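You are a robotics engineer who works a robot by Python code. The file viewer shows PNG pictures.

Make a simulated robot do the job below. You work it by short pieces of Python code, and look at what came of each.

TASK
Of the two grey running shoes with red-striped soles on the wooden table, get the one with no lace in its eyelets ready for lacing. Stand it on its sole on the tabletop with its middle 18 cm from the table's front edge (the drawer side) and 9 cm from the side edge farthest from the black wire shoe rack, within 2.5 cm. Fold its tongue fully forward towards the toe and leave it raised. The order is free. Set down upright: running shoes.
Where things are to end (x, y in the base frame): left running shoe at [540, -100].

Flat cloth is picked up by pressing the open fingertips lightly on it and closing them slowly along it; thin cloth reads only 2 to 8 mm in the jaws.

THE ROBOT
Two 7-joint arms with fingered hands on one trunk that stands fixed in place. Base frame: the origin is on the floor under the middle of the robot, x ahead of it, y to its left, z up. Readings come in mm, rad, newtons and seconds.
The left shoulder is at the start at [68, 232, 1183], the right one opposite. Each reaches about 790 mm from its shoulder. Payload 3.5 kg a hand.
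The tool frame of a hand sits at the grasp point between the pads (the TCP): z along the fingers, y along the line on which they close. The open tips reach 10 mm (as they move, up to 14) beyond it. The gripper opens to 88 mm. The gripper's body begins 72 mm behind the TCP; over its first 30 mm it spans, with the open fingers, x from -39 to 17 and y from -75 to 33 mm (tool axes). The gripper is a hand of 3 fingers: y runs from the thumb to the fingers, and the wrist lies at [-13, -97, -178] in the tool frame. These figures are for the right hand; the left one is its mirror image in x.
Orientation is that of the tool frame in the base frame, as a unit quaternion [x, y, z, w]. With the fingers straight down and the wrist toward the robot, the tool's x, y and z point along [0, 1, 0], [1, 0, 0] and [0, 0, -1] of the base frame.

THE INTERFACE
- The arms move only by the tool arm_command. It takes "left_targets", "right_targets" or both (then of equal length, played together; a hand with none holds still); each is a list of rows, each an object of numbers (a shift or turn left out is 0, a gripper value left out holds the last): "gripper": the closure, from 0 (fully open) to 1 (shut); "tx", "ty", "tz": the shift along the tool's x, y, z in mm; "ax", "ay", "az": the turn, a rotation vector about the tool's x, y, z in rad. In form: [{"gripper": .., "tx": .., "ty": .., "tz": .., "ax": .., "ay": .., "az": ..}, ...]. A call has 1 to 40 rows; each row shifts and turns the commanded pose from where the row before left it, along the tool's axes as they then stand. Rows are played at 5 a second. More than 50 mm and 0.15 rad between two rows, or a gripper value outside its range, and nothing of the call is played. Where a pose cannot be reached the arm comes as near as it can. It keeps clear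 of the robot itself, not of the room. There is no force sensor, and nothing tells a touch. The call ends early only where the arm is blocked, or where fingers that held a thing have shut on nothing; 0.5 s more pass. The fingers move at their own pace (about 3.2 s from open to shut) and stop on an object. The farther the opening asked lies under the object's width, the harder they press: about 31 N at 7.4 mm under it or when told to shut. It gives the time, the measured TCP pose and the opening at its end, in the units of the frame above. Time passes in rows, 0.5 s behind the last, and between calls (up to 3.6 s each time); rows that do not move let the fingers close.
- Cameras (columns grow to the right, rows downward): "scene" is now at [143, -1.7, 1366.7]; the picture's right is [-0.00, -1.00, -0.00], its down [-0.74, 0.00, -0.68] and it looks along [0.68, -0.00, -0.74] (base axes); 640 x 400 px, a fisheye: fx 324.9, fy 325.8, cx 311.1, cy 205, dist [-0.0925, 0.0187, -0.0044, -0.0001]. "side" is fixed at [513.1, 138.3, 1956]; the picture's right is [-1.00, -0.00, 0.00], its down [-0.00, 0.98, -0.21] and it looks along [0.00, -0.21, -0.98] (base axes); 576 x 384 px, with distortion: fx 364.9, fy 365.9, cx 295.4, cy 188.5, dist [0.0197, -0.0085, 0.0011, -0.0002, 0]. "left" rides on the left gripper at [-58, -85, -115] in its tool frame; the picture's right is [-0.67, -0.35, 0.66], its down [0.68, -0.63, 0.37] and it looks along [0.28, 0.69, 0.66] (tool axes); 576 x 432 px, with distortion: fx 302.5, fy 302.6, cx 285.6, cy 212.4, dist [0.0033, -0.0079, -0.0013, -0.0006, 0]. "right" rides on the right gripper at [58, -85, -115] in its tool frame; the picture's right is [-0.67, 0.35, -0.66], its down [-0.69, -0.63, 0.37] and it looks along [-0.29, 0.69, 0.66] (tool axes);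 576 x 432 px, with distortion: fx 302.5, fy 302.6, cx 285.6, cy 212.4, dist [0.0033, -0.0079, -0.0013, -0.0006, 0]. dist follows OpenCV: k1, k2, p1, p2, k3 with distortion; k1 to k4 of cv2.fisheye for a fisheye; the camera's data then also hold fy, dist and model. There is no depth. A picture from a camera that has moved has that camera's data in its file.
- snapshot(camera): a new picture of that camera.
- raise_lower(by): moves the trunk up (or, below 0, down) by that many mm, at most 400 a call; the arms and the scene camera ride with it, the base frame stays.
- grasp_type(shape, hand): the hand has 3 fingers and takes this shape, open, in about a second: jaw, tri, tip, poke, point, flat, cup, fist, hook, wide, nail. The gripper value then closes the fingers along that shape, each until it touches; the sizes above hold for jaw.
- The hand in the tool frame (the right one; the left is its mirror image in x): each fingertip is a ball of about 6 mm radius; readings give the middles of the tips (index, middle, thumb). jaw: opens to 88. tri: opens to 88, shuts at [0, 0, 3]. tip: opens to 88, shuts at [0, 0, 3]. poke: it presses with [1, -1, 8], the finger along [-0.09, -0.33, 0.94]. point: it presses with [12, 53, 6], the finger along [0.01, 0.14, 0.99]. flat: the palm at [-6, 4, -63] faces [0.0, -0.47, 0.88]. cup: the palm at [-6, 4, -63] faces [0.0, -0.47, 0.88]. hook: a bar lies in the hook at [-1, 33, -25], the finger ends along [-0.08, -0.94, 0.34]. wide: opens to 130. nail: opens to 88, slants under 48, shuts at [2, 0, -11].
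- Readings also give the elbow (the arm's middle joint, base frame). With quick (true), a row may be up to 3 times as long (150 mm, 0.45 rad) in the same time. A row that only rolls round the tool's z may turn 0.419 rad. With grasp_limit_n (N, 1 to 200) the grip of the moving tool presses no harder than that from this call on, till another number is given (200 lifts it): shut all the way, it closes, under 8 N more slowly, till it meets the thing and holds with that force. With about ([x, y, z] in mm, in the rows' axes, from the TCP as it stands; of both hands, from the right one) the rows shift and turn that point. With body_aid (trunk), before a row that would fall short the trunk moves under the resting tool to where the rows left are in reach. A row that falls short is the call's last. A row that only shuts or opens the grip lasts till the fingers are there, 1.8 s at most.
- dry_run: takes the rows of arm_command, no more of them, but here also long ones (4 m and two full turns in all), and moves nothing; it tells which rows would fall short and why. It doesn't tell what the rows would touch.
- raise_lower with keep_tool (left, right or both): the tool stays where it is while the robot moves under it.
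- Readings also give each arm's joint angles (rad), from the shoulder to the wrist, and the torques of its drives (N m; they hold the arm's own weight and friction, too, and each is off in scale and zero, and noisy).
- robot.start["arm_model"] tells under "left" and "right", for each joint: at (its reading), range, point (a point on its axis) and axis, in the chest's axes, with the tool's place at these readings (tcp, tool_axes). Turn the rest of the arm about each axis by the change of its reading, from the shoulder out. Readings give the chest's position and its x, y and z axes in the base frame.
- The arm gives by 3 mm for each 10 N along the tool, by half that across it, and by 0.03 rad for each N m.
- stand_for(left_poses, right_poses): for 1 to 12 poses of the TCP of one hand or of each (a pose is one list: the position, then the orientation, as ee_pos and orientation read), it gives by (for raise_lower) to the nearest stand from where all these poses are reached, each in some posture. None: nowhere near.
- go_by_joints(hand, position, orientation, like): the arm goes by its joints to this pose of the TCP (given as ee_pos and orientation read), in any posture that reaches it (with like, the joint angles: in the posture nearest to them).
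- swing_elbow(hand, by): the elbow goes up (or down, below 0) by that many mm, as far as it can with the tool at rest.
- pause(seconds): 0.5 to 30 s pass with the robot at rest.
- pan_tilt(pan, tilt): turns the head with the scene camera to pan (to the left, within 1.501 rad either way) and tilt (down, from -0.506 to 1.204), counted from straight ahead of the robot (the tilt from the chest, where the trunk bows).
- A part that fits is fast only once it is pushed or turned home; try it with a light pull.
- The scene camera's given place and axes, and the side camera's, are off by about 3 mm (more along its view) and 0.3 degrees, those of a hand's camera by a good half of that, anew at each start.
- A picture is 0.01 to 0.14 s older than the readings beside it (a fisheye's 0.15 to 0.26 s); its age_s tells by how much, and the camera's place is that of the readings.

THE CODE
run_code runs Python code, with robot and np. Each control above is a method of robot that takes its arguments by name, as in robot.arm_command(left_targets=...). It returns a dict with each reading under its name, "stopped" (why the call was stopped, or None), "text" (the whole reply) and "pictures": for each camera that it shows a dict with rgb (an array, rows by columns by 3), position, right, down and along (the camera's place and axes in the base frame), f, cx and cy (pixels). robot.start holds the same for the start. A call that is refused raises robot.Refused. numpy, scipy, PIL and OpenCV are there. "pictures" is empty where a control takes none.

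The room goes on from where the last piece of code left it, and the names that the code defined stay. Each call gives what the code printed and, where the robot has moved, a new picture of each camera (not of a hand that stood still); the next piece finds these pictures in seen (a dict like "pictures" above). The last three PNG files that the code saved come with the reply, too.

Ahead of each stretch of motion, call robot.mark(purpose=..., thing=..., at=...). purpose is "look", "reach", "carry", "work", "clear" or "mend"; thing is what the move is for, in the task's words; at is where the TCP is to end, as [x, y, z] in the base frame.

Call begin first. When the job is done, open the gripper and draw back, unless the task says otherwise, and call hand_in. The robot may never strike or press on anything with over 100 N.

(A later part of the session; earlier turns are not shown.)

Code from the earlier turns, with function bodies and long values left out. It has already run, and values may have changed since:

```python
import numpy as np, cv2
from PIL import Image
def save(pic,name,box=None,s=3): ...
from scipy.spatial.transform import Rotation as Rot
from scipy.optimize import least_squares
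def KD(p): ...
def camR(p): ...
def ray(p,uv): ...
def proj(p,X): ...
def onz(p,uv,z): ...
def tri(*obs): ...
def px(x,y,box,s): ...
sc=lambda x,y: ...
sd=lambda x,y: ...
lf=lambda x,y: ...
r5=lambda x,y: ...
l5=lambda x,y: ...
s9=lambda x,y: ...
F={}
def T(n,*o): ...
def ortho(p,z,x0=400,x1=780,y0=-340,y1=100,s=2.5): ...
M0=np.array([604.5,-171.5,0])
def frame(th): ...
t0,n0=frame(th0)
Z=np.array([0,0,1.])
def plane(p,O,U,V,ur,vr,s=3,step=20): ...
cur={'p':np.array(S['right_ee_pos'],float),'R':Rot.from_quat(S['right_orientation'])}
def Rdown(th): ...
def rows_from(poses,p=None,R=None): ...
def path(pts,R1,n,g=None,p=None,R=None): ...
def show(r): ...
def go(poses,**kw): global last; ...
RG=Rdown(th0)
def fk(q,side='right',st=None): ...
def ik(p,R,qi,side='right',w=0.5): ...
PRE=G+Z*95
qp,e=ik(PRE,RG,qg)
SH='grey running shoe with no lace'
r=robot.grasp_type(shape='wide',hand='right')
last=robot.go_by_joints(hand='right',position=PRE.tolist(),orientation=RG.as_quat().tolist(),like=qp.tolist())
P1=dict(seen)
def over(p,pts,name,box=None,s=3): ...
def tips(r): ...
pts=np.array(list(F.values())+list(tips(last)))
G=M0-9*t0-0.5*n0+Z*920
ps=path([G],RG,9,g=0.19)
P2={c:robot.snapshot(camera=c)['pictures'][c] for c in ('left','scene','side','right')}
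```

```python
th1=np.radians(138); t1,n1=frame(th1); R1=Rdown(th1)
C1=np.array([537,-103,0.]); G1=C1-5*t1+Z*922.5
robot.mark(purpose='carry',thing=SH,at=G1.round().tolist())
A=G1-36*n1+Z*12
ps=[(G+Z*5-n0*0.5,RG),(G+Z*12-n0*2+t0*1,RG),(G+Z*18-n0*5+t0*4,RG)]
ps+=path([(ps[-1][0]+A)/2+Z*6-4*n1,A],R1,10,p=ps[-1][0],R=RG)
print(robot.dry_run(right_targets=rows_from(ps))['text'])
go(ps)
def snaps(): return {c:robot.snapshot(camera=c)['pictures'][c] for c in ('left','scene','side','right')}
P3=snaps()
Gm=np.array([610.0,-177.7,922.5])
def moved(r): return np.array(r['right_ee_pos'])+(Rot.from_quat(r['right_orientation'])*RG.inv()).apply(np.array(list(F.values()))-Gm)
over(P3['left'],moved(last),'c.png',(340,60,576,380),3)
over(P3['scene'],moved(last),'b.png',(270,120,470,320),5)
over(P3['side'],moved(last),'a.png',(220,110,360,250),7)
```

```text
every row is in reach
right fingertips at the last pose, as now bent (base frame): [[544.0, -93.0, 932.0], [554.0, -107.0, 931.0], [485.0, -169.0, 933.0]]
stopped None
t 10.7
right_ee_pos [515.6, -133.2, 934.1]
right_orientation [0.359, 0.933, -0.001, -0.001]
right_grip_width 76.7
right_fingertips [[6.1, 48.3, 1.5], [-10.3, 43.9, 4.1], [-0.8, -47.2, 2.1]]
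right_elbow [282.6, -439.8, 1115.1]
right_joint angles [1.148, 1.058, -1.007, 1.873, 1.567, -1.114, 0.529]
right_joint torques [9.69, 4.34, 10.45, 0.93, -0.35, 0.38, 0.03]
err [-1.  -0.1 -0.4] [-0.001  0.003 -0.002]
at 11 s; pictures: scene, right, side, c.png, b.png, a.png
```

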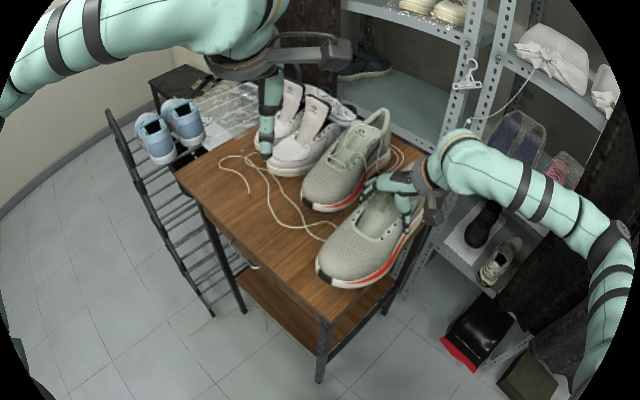

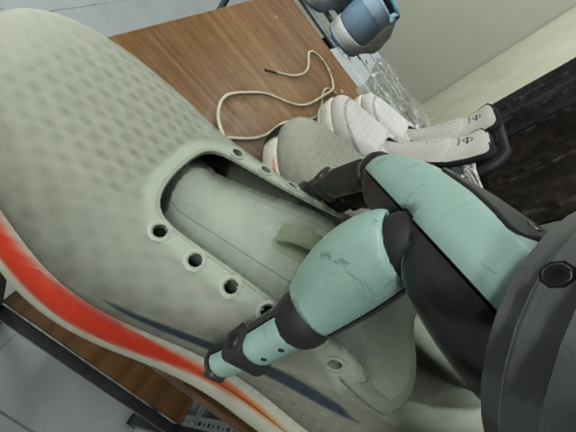

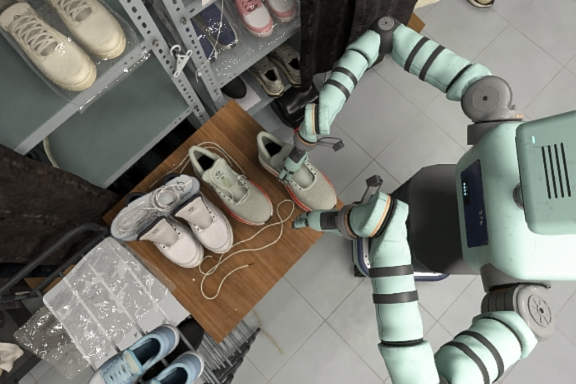

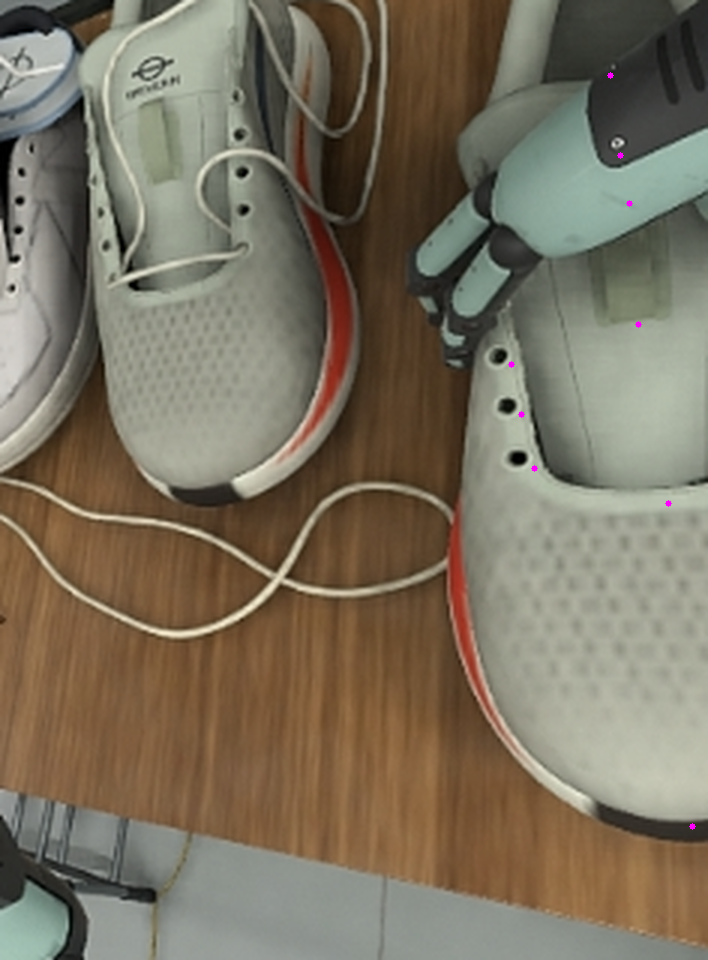

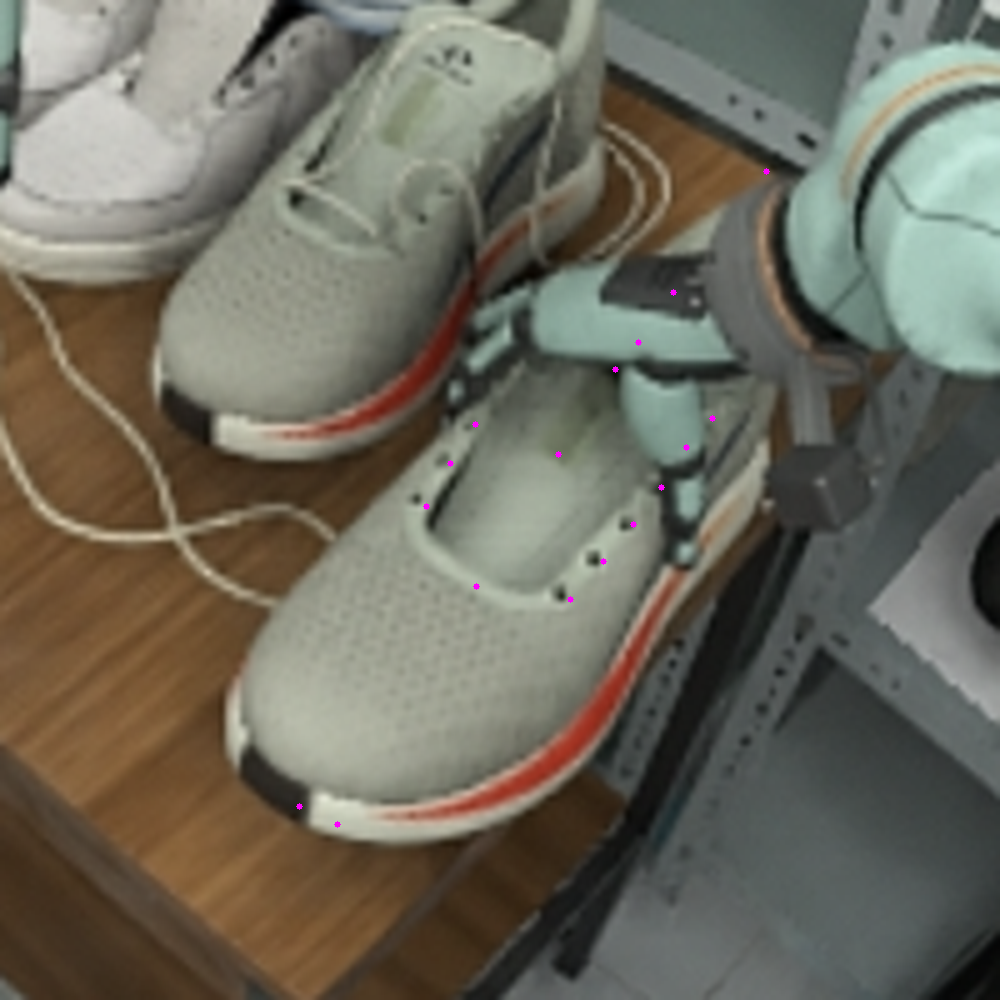

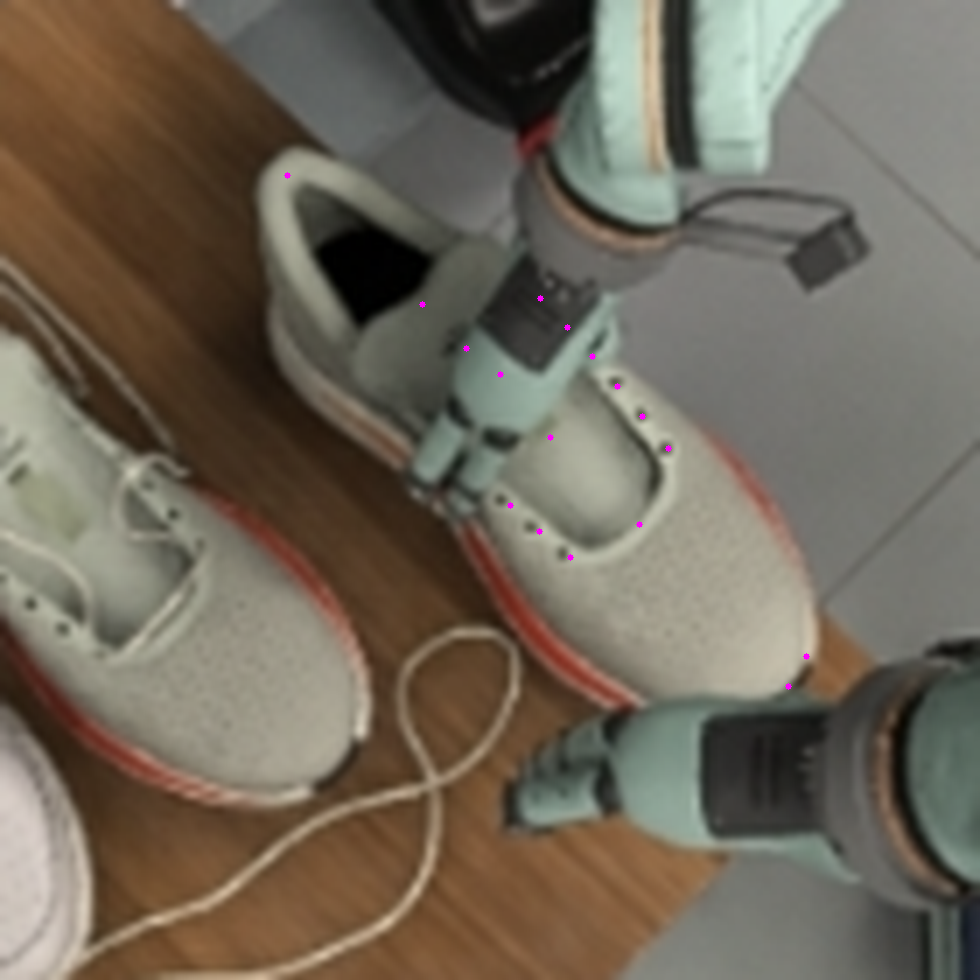

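```python
def dark(p,uv,r=6):
    g=p['rgb'].astype(float).mean(2);u,v=int(round(uv[0])),int(round(uv[1]))
    w=g[v-r:v+r+1,u-r:u+r+1];w=np.clip((w.max()+w.min())/2-w,0,None)
    yy,xx=np.mgrid[-r:r+1,-r:r+1];w=w*(xx**2+yy**2<=r*r)
    return (u+(w*xx).sum()/w.sum(),v+(w*yy).sum()/w.sum())
Fs={k:np.array([(v-M0)@t0,-(v-M0)@n0,v[2]-850]) for k,v in F.items()}
def fit(obs,x0):
    def f(x):
        R=Rot.from_euler('xyz',x[3:],degrees=True)
        return np.concatenate([proj(p,x[:3]+R.apply(Fs[k]))[0]-np.array(uv) for k,p,uv in obs])
    r=least_squares(f,x0,loss='soft_l1');return r.x,np.abs(r.fun).mean()
ks=['eyeR1','eyeR2','eyeR3','eyeR6','eyeL1','eyeL2','eyeL3']
o2=[(k,P2['right'],uv) for k,uv in zip(ks,[(154,241),(191,267),(229,290),(341,362),(232,157),(262,171),(290,185)])]
o3=[(k,P3['right'],uv) for k,uv in zip(ks,[(159,230),(194,260),(230,286),(335,365),(237,152),(266,169),(293,185)])]
np.set_printoptions(suppress=True,precision=2)
x2,e=fit(o2,[604,-171,850,0,0,131]);print(x2,e)
x3,e=fit(o3,[510,-127,862,0,0,138]);print(x3,e)
for x,g in ((x2,Gm),(x3,np.array(last['right_ee_pos']))): print('TCP in shoe',Rot.from_euler('xyz',x[3:],degrees=True).inv().apply(g-x[:3]))
```

```text
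[ 599.92 -172.03  848.16    1.35   -1.04  130.44] 0.5720811341773587
[ 498.54 -120.7   862.05    2.48   -7.37  135.3 ] 0.6092509935693593
TCP in shoe [-9.5  -2.24 74.6 ]
TCP in shoe [-11.51   0.1   74.21]
at 11 s; pictures: none, as the robot has not moved
```

```python
G1=C1-6*t1+Z*921.5
robot.mark(purpose='carry',thing=SH,at=G1.round().tolist())
B=G1-36*n1
ps=[(B+Z*8,R1),(B+Z*4,R1),(B+Z*1,R1),(B,R1)]
ps+=path([G1],R1,9,p=B,R=R1)
go(ps)
P4=snaps()
over(P4['left'],moved(last),'c.png',(300,60,576,400),3)
over(P4['scene'],moved(last),'b.png',(250,120,450,320),5)
Image.fromarray(ortho(P4['side'],855,x0=380,x1=720,y0=-260,y1=120,s=3)).save('a.png')
```

```text
stopped None
t 13.7
right_ee_pos [541.3, -108.1, 923.4]
right_orientation [0.36, 0.933, -0.001, 0.0]
right_grip_width 76.8
right_fingertips [[6.1, 48.3, 1.5], [-10.3, 43.9, 4.1], [-0.3, -47.4, 1.4]]
right_elbow [304.0, -413.2, 1103.2]
right_joint angles [1.185, 0.935, -1.033, 1.738, 1.536, -1.115, 0.511]
right_joint torques [9.48, 3.46, 8.3, 1.0, -0.36, 0.23, 0.08]
err [-0.2 -1.1  1.9] [-0.  0. -0.]
at 14 s; pictures: scene, right, side, c.png, b.png, a.png
```

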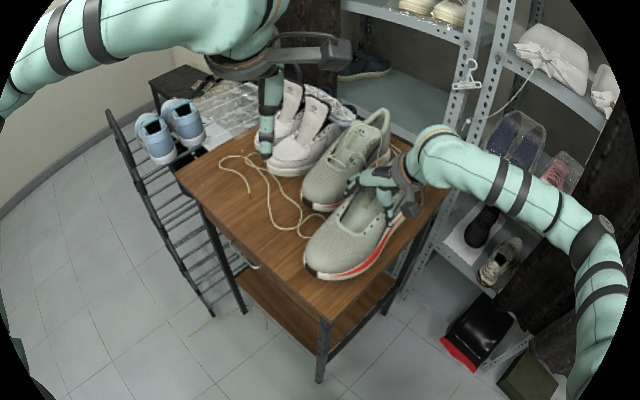

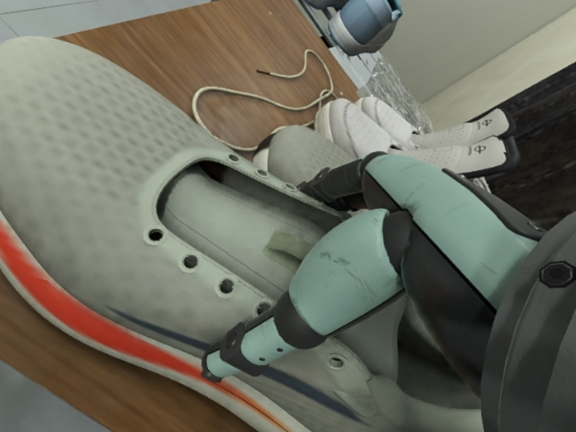

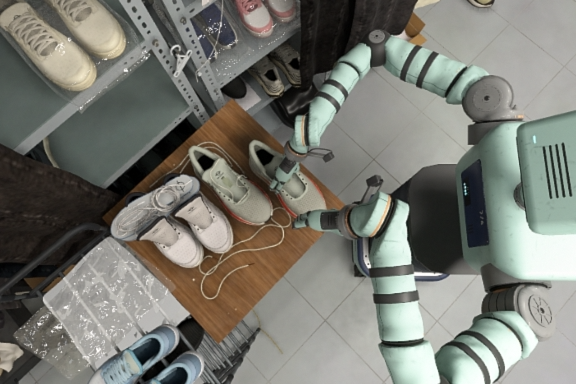

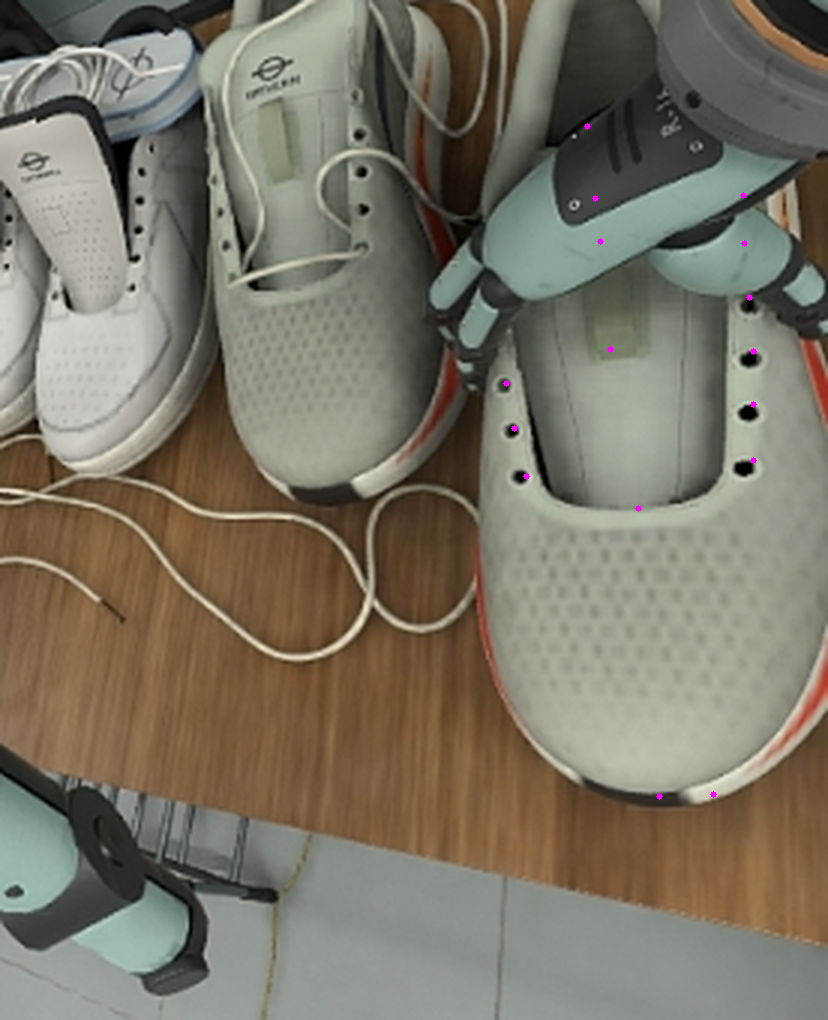

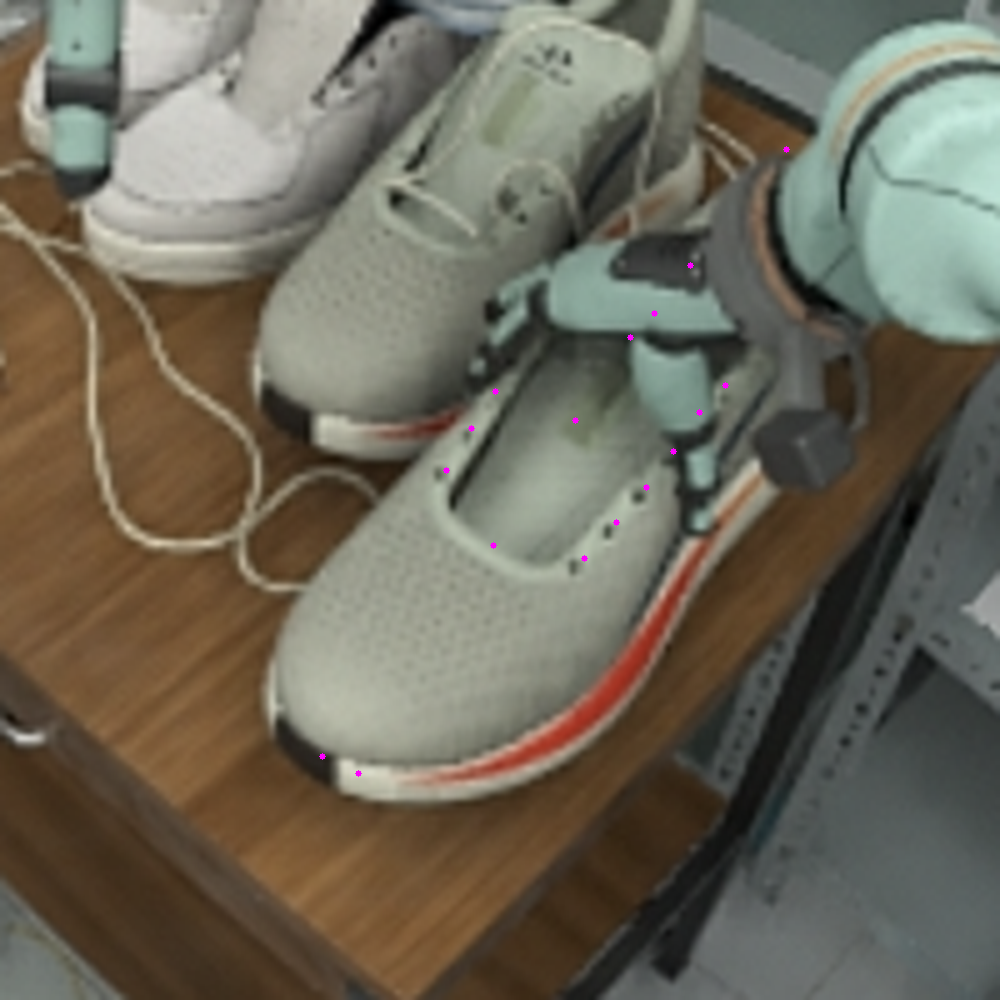

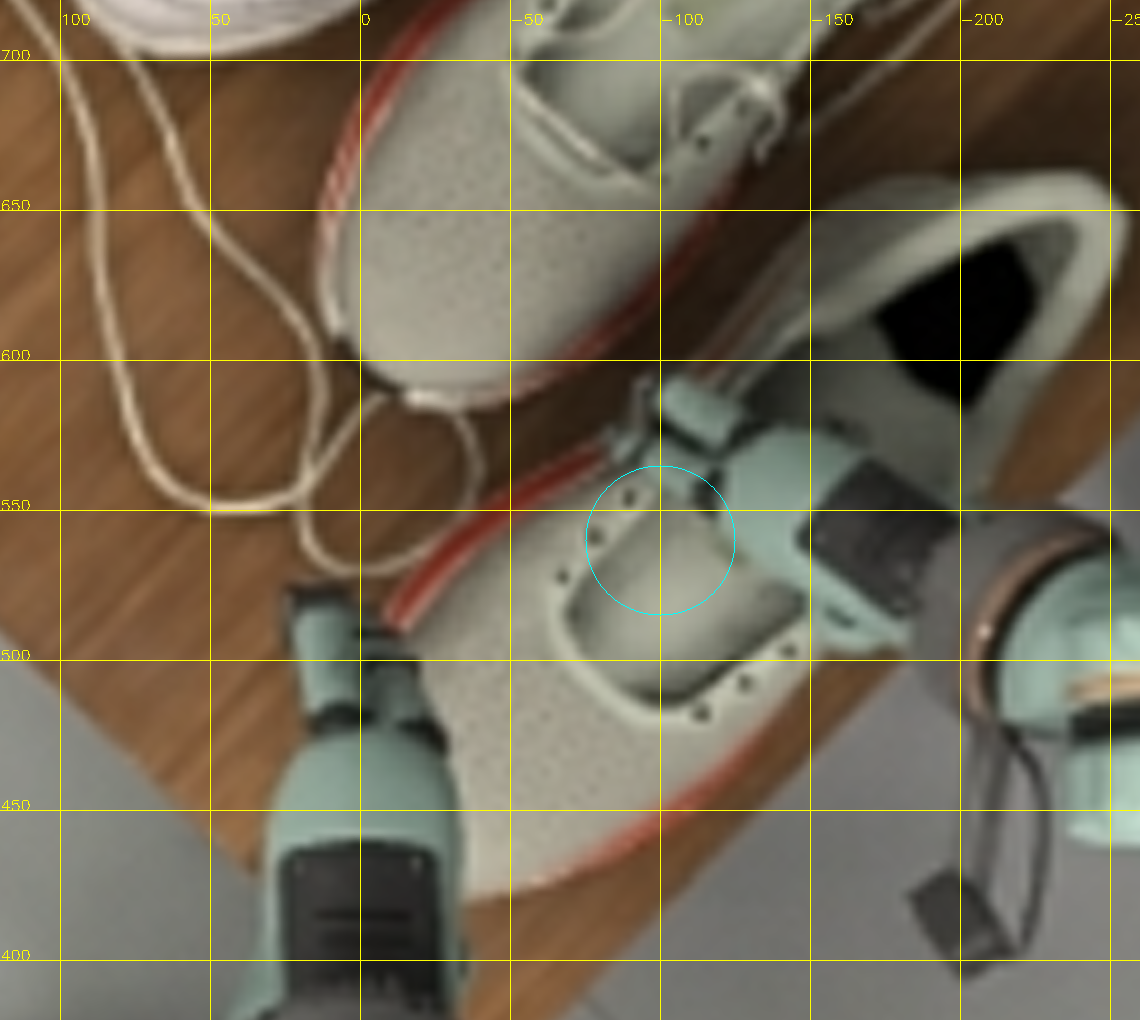

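```python
th2=np.radians(135.8); t2,n2=frame(th2); M2=np.array([533.5,-101,0.])
def Rth(fw,side=20):
    return Rdown(th2)*Rot.from_rotvec([0,np.radians(fw),0])*Rot.from_rotvec([-np.radians(side),0,0])
TH=np.array([0,-58.,-3.])
def W(a,l,z): return M2+a*t2+l*n2+z*Z
def thp(a,l,z,fw,side=20):
    R=Rth(fw,side); return (W(a,l,z)-R.apply(TH),R)
H,RH=thp(-88,0,1025,12)
zt_=RH.apply([0,0,1]);print(H,zt_@t2,zt_@n2,zt_[2])
ps=[(G1,R1,0.19),(G1+Z*10,R1),(G1+Z*28,R1),(G1+Z*50,R1),(G1+Z*72,R1)]
ps+=path([G1+Z*105+(H-G1)*np.array([.3,.3,0]),H],RH,8,p=ps[-1][0],R=R1)
d=robot.dry_run(right_targets=rows_from(ps));print(d['text'])
test=[(H,RH),thp(-80,0,945,15),thp(-55,0,950,30),thp(0,0,1000,30),thp(60,0,1015,25),thp(130,0,980,10)]
print(robot.dry_run(right_targets=rows_from(test))['text'])
q=np.array(last['right_joint angles'])
for p_,R_ in test:
    q,e=ik(p_,R_,q);print(p_.round(),q.round(2),round(e,1),fk(q)[2][[3,5]].round().tolist())
if 'every row' in d['text']:
    robot.mark(purpose='clear',thing=SH,at=H.round().tolist())
    go(ps)
    P5=snaps()
    over(P5['left'],tips(last),'c.png',(380,20,576,340),4)
    over(P5['scene'],tips(last),'b.png',(280,110,480,310),5)
    over(P5['right'],tips(last),'a.png',None,2)
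```

```text
[ 637.84 -125.01 1041.65] 0.19537308163656983 0.3420201433256687 -0.9191580824489981
every row is in reach
right fingertips at the last pose, as now bent (base frame): [[669.0, -91.0, 1057.0], [676.0, -103.0, 1051.0], [604.0, -154.0, 1024.0]]
every row is in reach
right fingertips at the last pose, as now bent (base frame): [[511.0, 62.0, 1012.0], [520.0, 50.0, 1006.0], [448.0, -2.0, 978.0]]
[ 638. -125. 1042.] [ 1.2   0.87 -0.71  1.36  1.9  -1.03  0.11] 0.0 [[316.0, -398.0, 1105.0], [561.0, -262.0, 1170.0]]
[ 633. -120.  961.] [ 1.06  0.79 -0.7   1.31  1.87 -0.93 -0.03] 0.0 [[305.0, -391.0, 1060.0], [560.0, -262.0, 1088.0]]
[ 618. -105.  965.] [ 1.04  0.75 -0.66  1.25  2.08 -1.    0.02] 0.0 [[305.0, -383.0, 1050.0], [568.0, -269.0, 1074.0]]
[ 578.  -67. 1015.] [ 1.07  0.84 -0.71  1.53  1.92 -0.93  0.33] 0.0 [[303.0, -401.0, 1071.0], [528.0, -230.0, 1124.0]]
[ 534.  -24. 1030.] [ 1.09  0.84 -0.75  1.78  1.61 -0.93  0.67] 0.0 [[306.0, -400.0, 1076.0], [477.0, -181.0, 1146.0]]
[481.  27. 997.] [ 1.05  0.69 -0.81  2.02  1.12 -1.16  1.01] 0.0 [[311.0, -365.0, 1040.0], [401.0, -106.0, 1126.0]]
stopped None
t 18.6
right_ee_pos [637.9, -125.0, 1041.7]
right_orientation [0.386, 0.901, 0.198, -0.033]
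right_grip_width 100.4
right_fingertips [[4.5, 57.7, -3.1], [-10.0, 59.0, -1.5], [0.1, -59.5, -3.0]]
right_elbow [314.5, -402.1, 1113.2]
right_joint angles [1.216, 0.894, -0.754, 1.372, 1.922, -0.995, 0.108]
right_joint torques [10.28, 4.57, 8.14, 1.56, -0.15, 0.32, 0.09]
err [0.1 0.  0.1] [0.   0.01 0.  ]
at 19 s; pictures: scene, right, side, c.png, b.png, a.png
```

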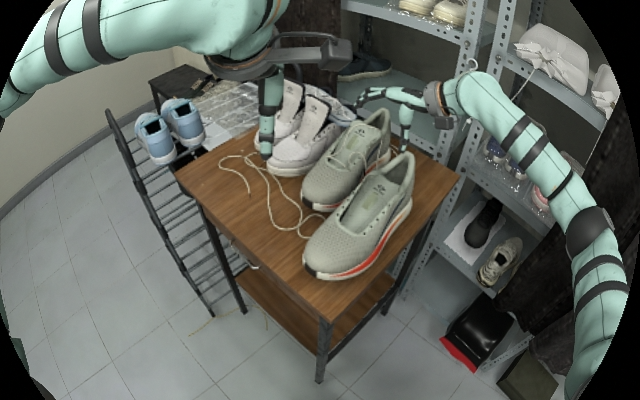

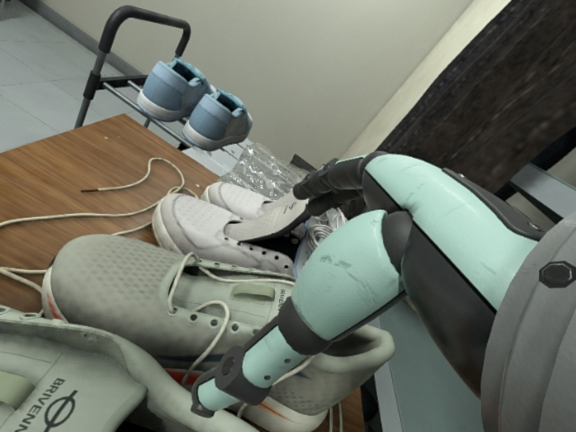

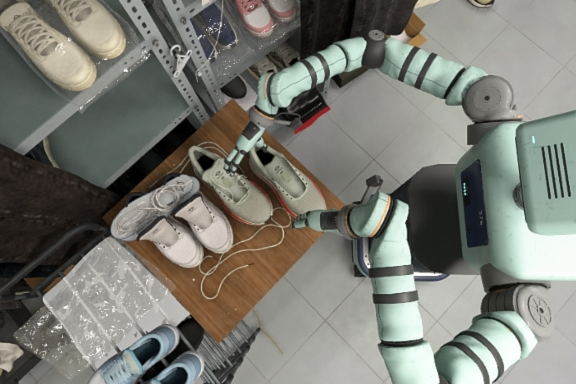

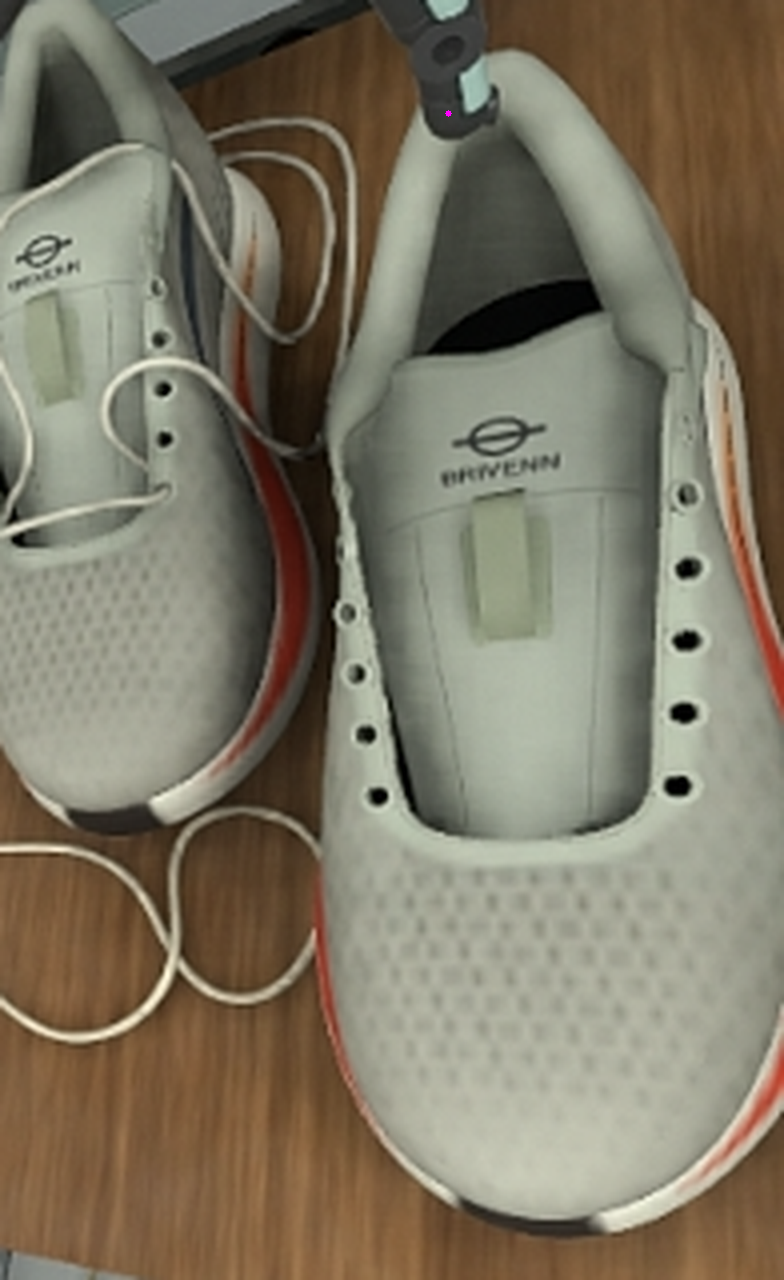

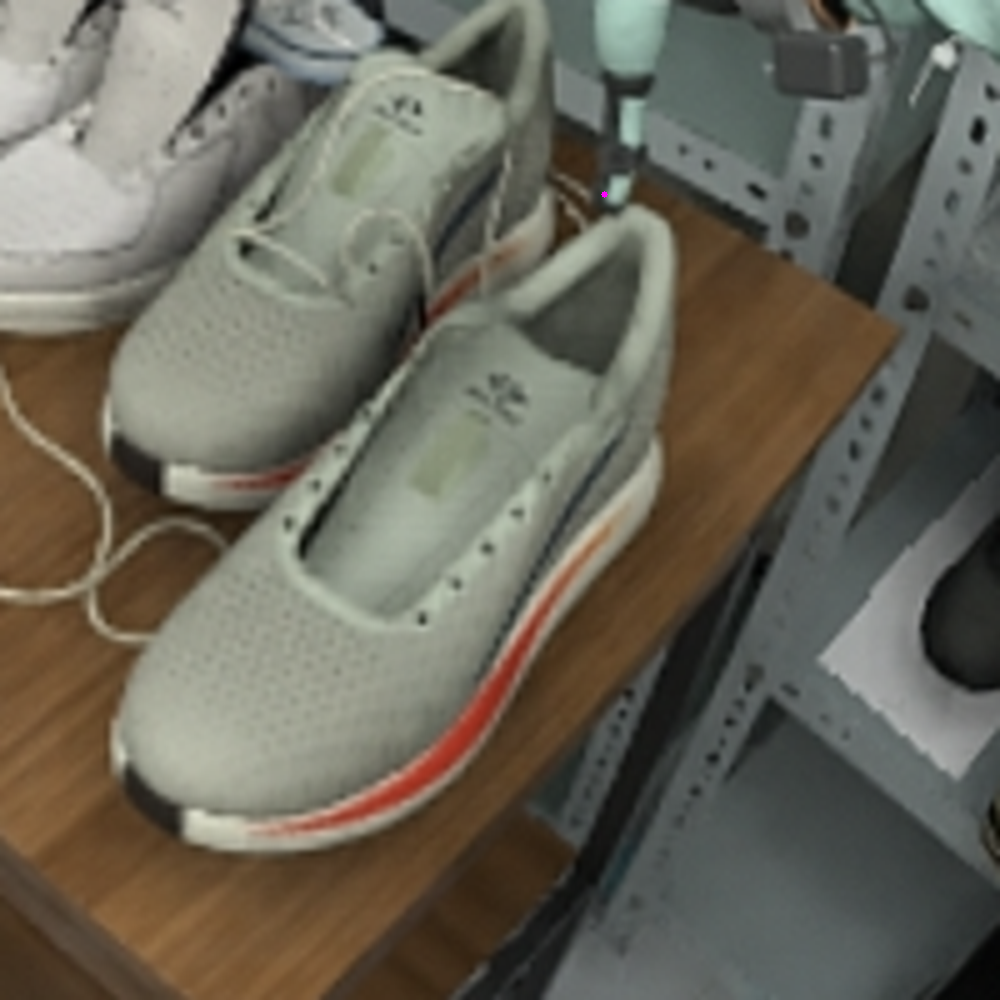

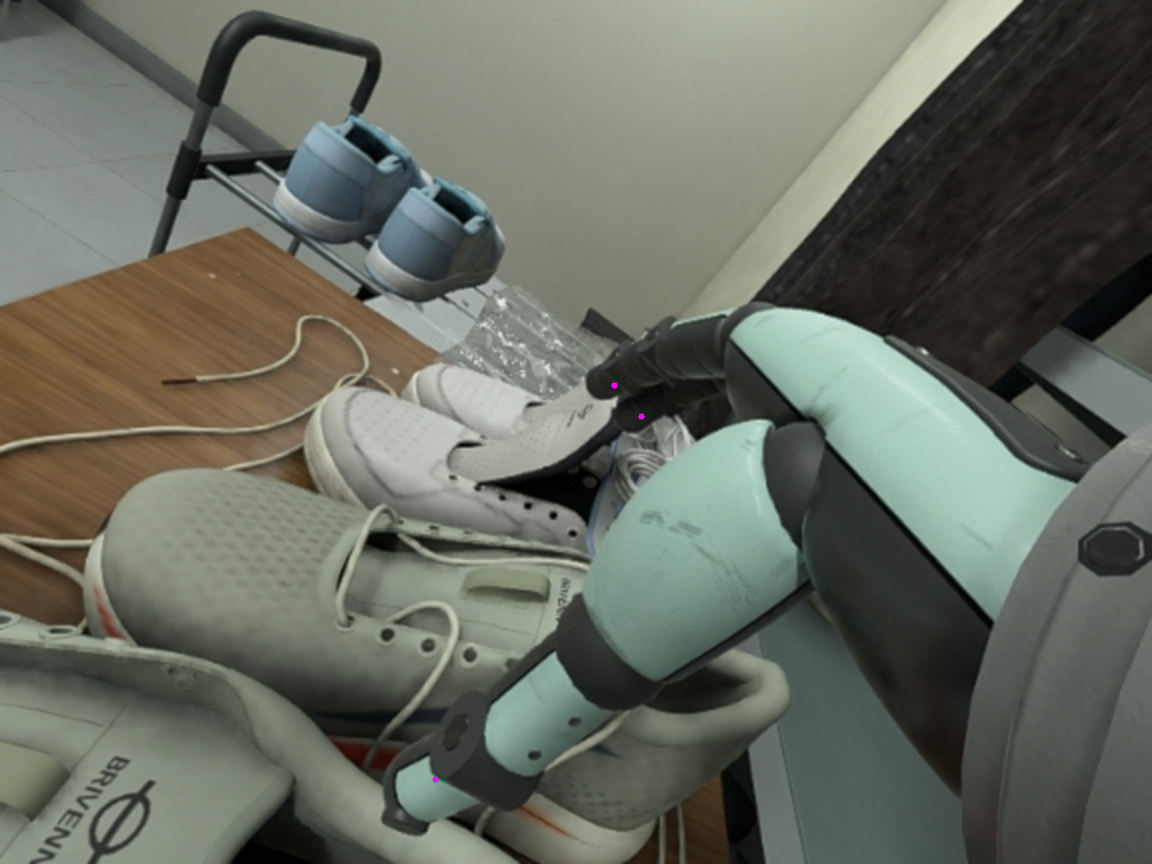

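```python
L4=lambda x,y:(P5['left'],px(x,y,(380,20),4))
C5=lambda x,y:(P5['scene'],px(x,y,(280,110),5))
R2=lambda x,y:(P5['right'],px(x,y,(0,0),2))
obs=[('eyeR1',*L4(677,786)),('eyeR2',*L4(683,712)),('eyeR3',*L4(686,640)),('eyeR4',*L4(687,567)),('eyeR5',*L4(685,495)),('eyeL1',*L4(379,796)),('eyeL2',*L4(366,734)),('eyeL3',*L4(356,673)),('toe black',*L4(528,1222)),('toe blackR',*L4(603,1222)),
('eyeR1',*C5(422,618)),('eyeR2',*C5(455,582)),('eyeR3',*C5(487,547)),('eyeR4',*C5(517,512)),('eyeL1',*C5(289,523)),('eyeL2',*C5(315,484)),('toe blackR',*C5(183,822)),('heel top',*C5(648,214))]
x5,e=fit(obs,[533,-101,850,0,0,136]);print(x5,e)
loc=lambda X:np.array([(X-M2)@t2,(X-M2)@n2,X[2]])
for n,o in dict(logo=(L4(497,436),C5(506,388),R2(120,825)),looptop=(L4(500,493),C5(474,414)),loopbot=(L4(507,637),C5(427,492)),notch=(L4(510,347),C5(557,361)),R1=(L4(677,786),C5(422,618)),L1=(L4(379,796),C5(289,523)),heel=(L4(515,52),C5(642,208)),heelin=(L4(490,125),C5(635,238))).items():
    X,e=tri(*o);print(n,loc(X),e)
print('thumb',loc(tips(last)[2]))
c=np.vstack([plane(P5['side'],M2+Z*955,t2,n2,(-180,180),(-90,110)),plane(P5['left'],M2+Z*955,t2,n2,(-180,180),(-70,70))])
Image.fromarray(c).save('a.png')
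over(P5['side'],[],'b.png',(230,120,330,220),9)
```

```text
[ 533.88 -102.42  848.24    0.23   -0.16  135.03] 0.47697666446844367
logo [-45.12  -0.06 955.7 ] [1.0, 1.1, 0.4]
looptop [-26.88   0.33 955.7 ] [2.4, 2.4]
loopbot [ -0.01   0.85 933.4 ] [0.2, 0.2]
notch [-77.76  -2.08 948.8 ] [0.3, 0.3]
R1 [ 39.46 -30.14 923.8 ] [1.0, 1.0]
L1 [ 40.37  30.76 926.1 ] [1.2, 1.2]
heel [-102.01  -12.67 1019.  ] [2.2, 2.2]
heelin [-118.54   -3.99  987.7 ] [0.8, 0.8]
thumb [ -87.77   -1.42 1024.79]
at 19 s; pictures: a.png, b.png
```

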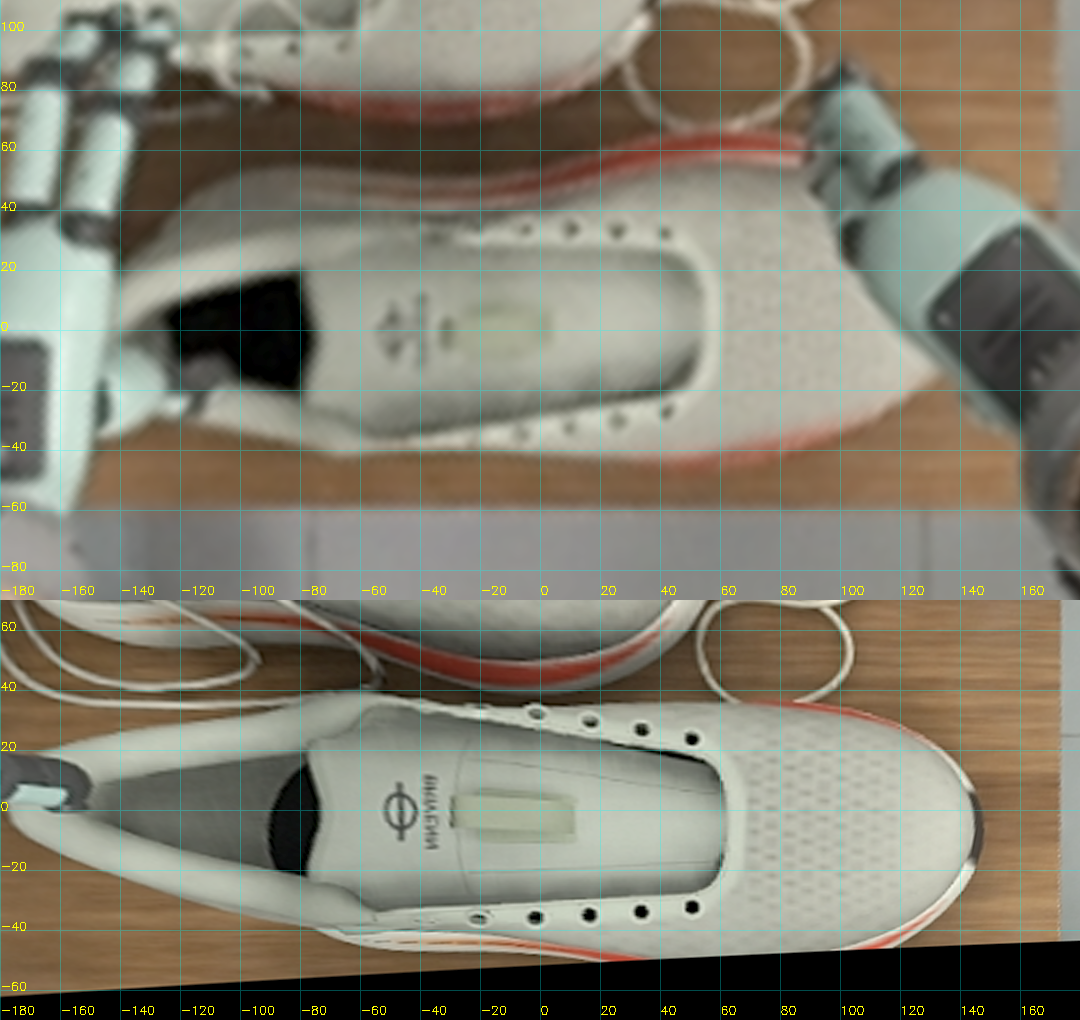

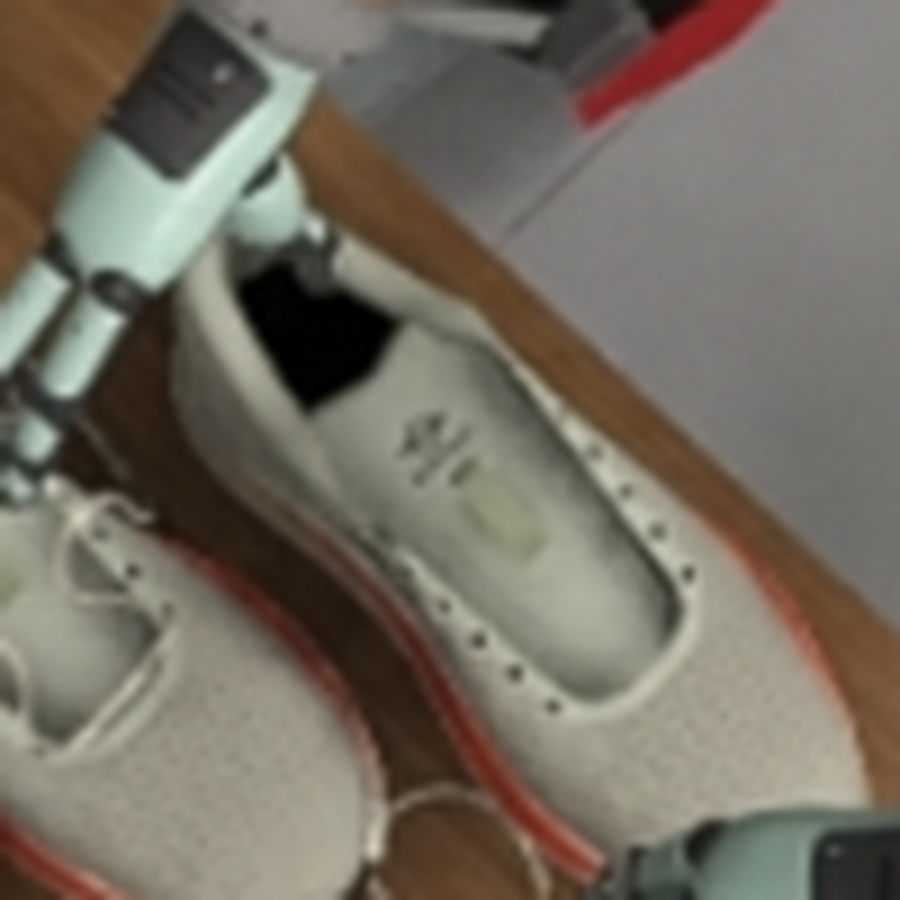

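```python
Rm=Rot.from_quat(last['right_orientation']);pm=np.array(last['right_ee_pos'])
S9=lambda x,y:(P5['side'],px(x,y,(230,120),9))
for n,o in dict(bulge=(C5(632,15),R2(695,555)),band=(C5(629,82),R2(612,660)),IP=(C5(623,158),R2(478,752)),end=(C5(612,210),R2(405,822),L4(460,125))).items():
    X,e=tri(*o);print(n,loc(X),Rm.inv().apply(X-pm),e,'dist',np.linalg.norm(X-P5['right']['position']).round())
X,e=tri(L4(510,347),C5(557,361),S9(368,373));print('notch',loc(X),e)
over(P5['scene'],tips(last),'a.png',(345,65,475,175),8)
over(P5['left'],tips(last),'b.png',(440,0,560,130),8)
```

```text
bulge [ -93.12    3.93 1093.6 ] [  9.47 -31.3  -65.53] [2.7, 2.7] dist 89.0
band [ -94.42    0.73 1069.4 ] [  3.06 -42.23 -44.62] [0.4, 0.4] dist 100.0
IP [ -86.76   -6.16 1044.2 ] [  5.2  -57.61 -22.25] [0.1, 0.1] dist 111.0
end [ -88.12   -4.84 1018.8 ] [ -1.51 -64.67   1.28] [0.8, 2.0, 2.2] dist 133.0
notch [-76.12  -2.97 950.8 ] [0.5, 0.6, 0.8]
at 19 s; pictures: a.png, b.png
```

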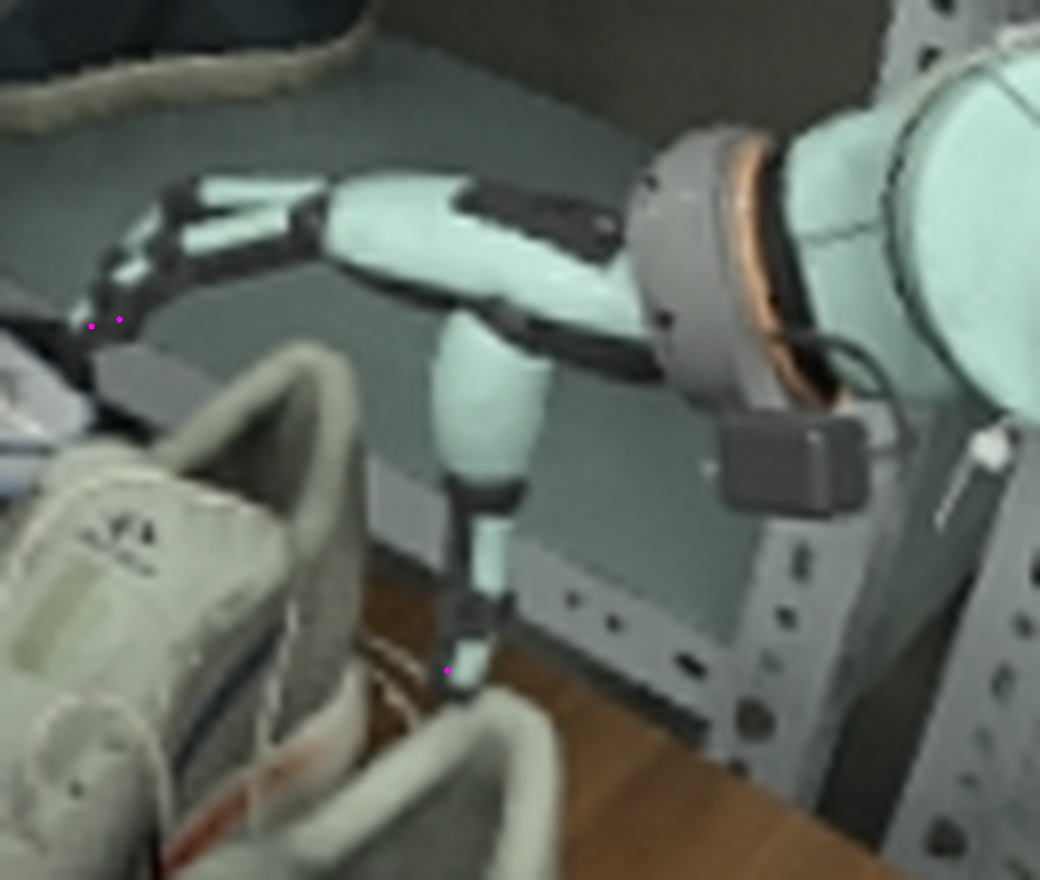

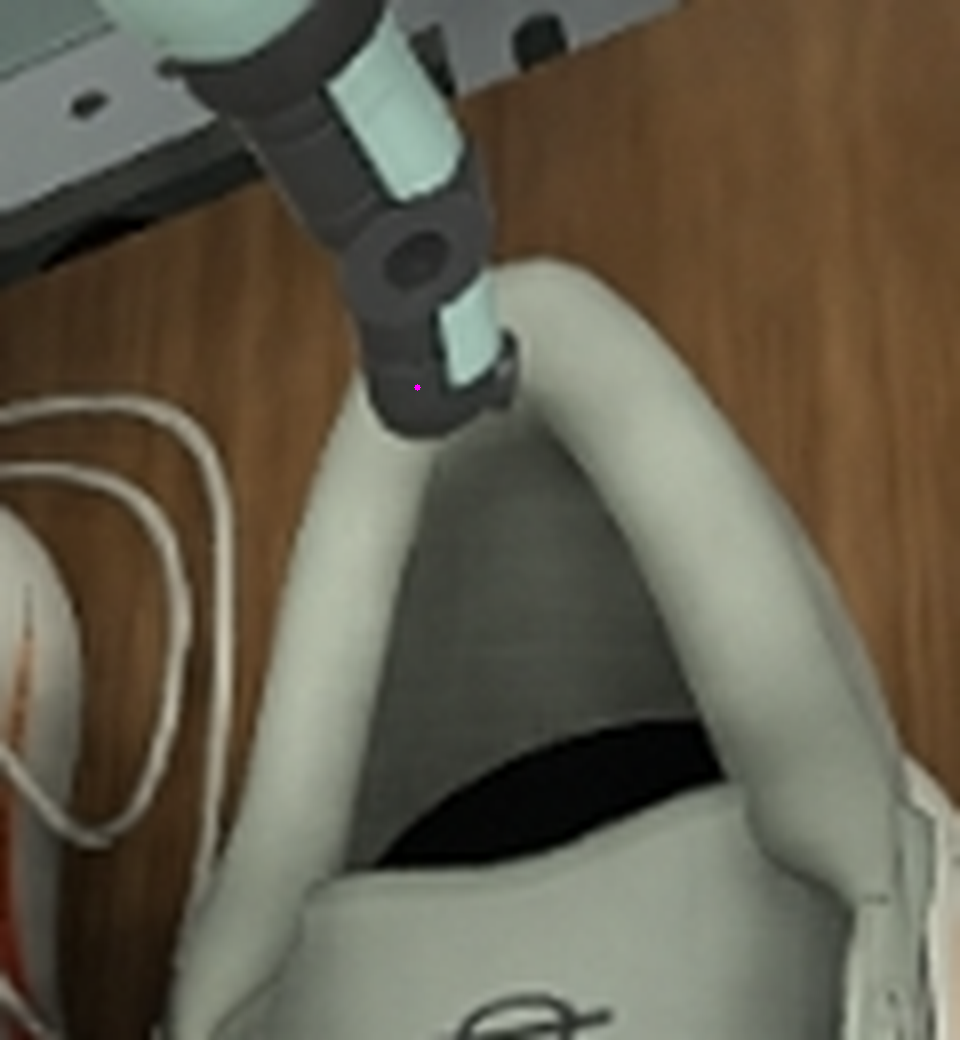

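```python
TH=np.array([0.1,-59.5,-3.0])
TG='tongue of the unlaced running shoe'
keys=[(-89,1017,12),(-90.5,1003,11),(-92,986,10),(-92.5,969,10),(-92.5,954,10),(-92,942,11),(-90,934,13),(-86,930.5,17),(-82,930,21)]
ps=[thp(a,0,z,fw) for a,z,fw in keys]
print(robot.dry_run(right_targets=rows_from(ps))['text'])
print('finger tips',[ (p+R.apply(last['right_fingertips'][:2])).round().tolist() for p,R in ps[-3:]])
for n,o in dict(lacetop=(L4(170,360),C5(385,212),R2(440,603)),eye4=(L4(160,339),R2(470,654)),logo=(L4(40,250),C5(404,104))).items(): print(n,tri(*o))
```

```text
every row is in reach
right fingertips at the last pose, as now bent (base frame): [[676.0, -86.0, 969.0], [687.0, -95.0, 963.0], [593.0, -158.0, 930.0]]
finger tips [[[678.0, -88.0, 974.0], [689.0, -97.0, 970.0]], [[677.0, -87.0, 970.0], [688.0, -95.0, 965.0]], [[676.0, -86.0, 969.0], [687.0, -94.0, 963.0]]]
lacetop (array([ 656.6, -100.4,  966.6]), [6.2, 6.1, 2.9])
eye4 (array([ 677. , -114.4,  950.8]), [0.4, 0.4])
logo (array([ 722.2, -110.7,  975.1]), [1.3, 1.3])
at 19 s; pictures: scene, side
```

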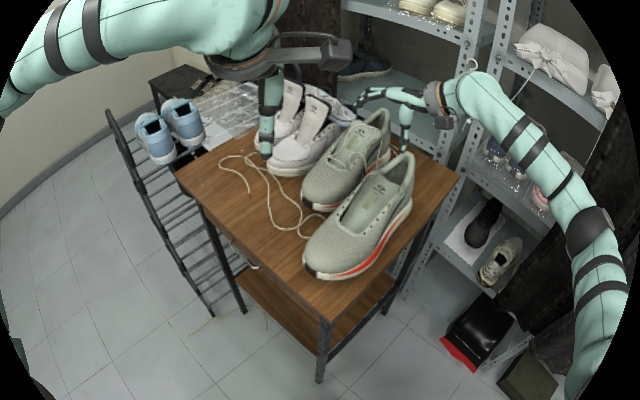

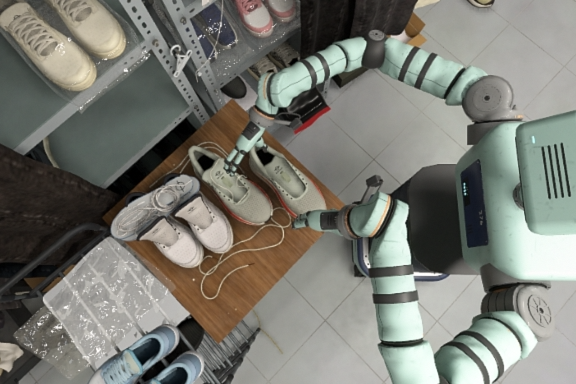

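```python
keys=[(-89,0,1017,12,22),(-90.5,.5,1003,11,24),(-92,1,986,10,26),(-92.5,1.5,969,10,27.5),(-92.5,2,954,10,28),(-92,2,943,11,28),(-90,2,936,13,28),(-87,2,933,16,28),(-84,2,933,19,28)]
ps=[thp(*k) for k in keys]
d=robot.dry_run(right_targets=rows_from(ps));print(d['text'])
if 'every row' in d['text']:
    robot.mark(purpose='reach',thing=TG,at=ps[-1][0].round().tolist())
    go(ps);print(loc(tips(last)[2]))
    P6=snaps()
    over(P6['left'],tips(last),'c.png',(380,20,576,340),4)
    over(P6['scene'],tips(last),'b.png',(280,110,480,310),5)
    over(P6['right'],tips(last),'a.png',None,2)
```

```text
every row is in reach
right fingertips at the last pose, as now bent (base frame): [[677.0, -93.0, 987.0], [688.0, -102.0, 982.0], [596.0, -158.0, 933.0]]
stopped None
t 20.8
right_ee_pos [639.9, -123.5, 956.9]
right_orientation [0.396, 0.872, 0.283, -0.061]
right_grip_width 100.4
right_fingertips [[4.5, 57.7, -3.1], [-10.0, 59.0, -1.5], [0.1, -59.5, -3.0]]
right_elbow [293.5, -402.4, 1045.0]
right_joint angles [0.983, 0.799, -0.67, 1.321, 1.967, -0.775, -0.173]
right_joint torques [9.91, 4.14, 8.2, 2.05, -0.07, 0.21, 0.02]
err [1.2 1.8 0. ] [0.01 0.   0.  ]
[-83.7    4.12 932.97]
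at 21 s; pictures: scene, right, side, c.png, b.png, a.png
```

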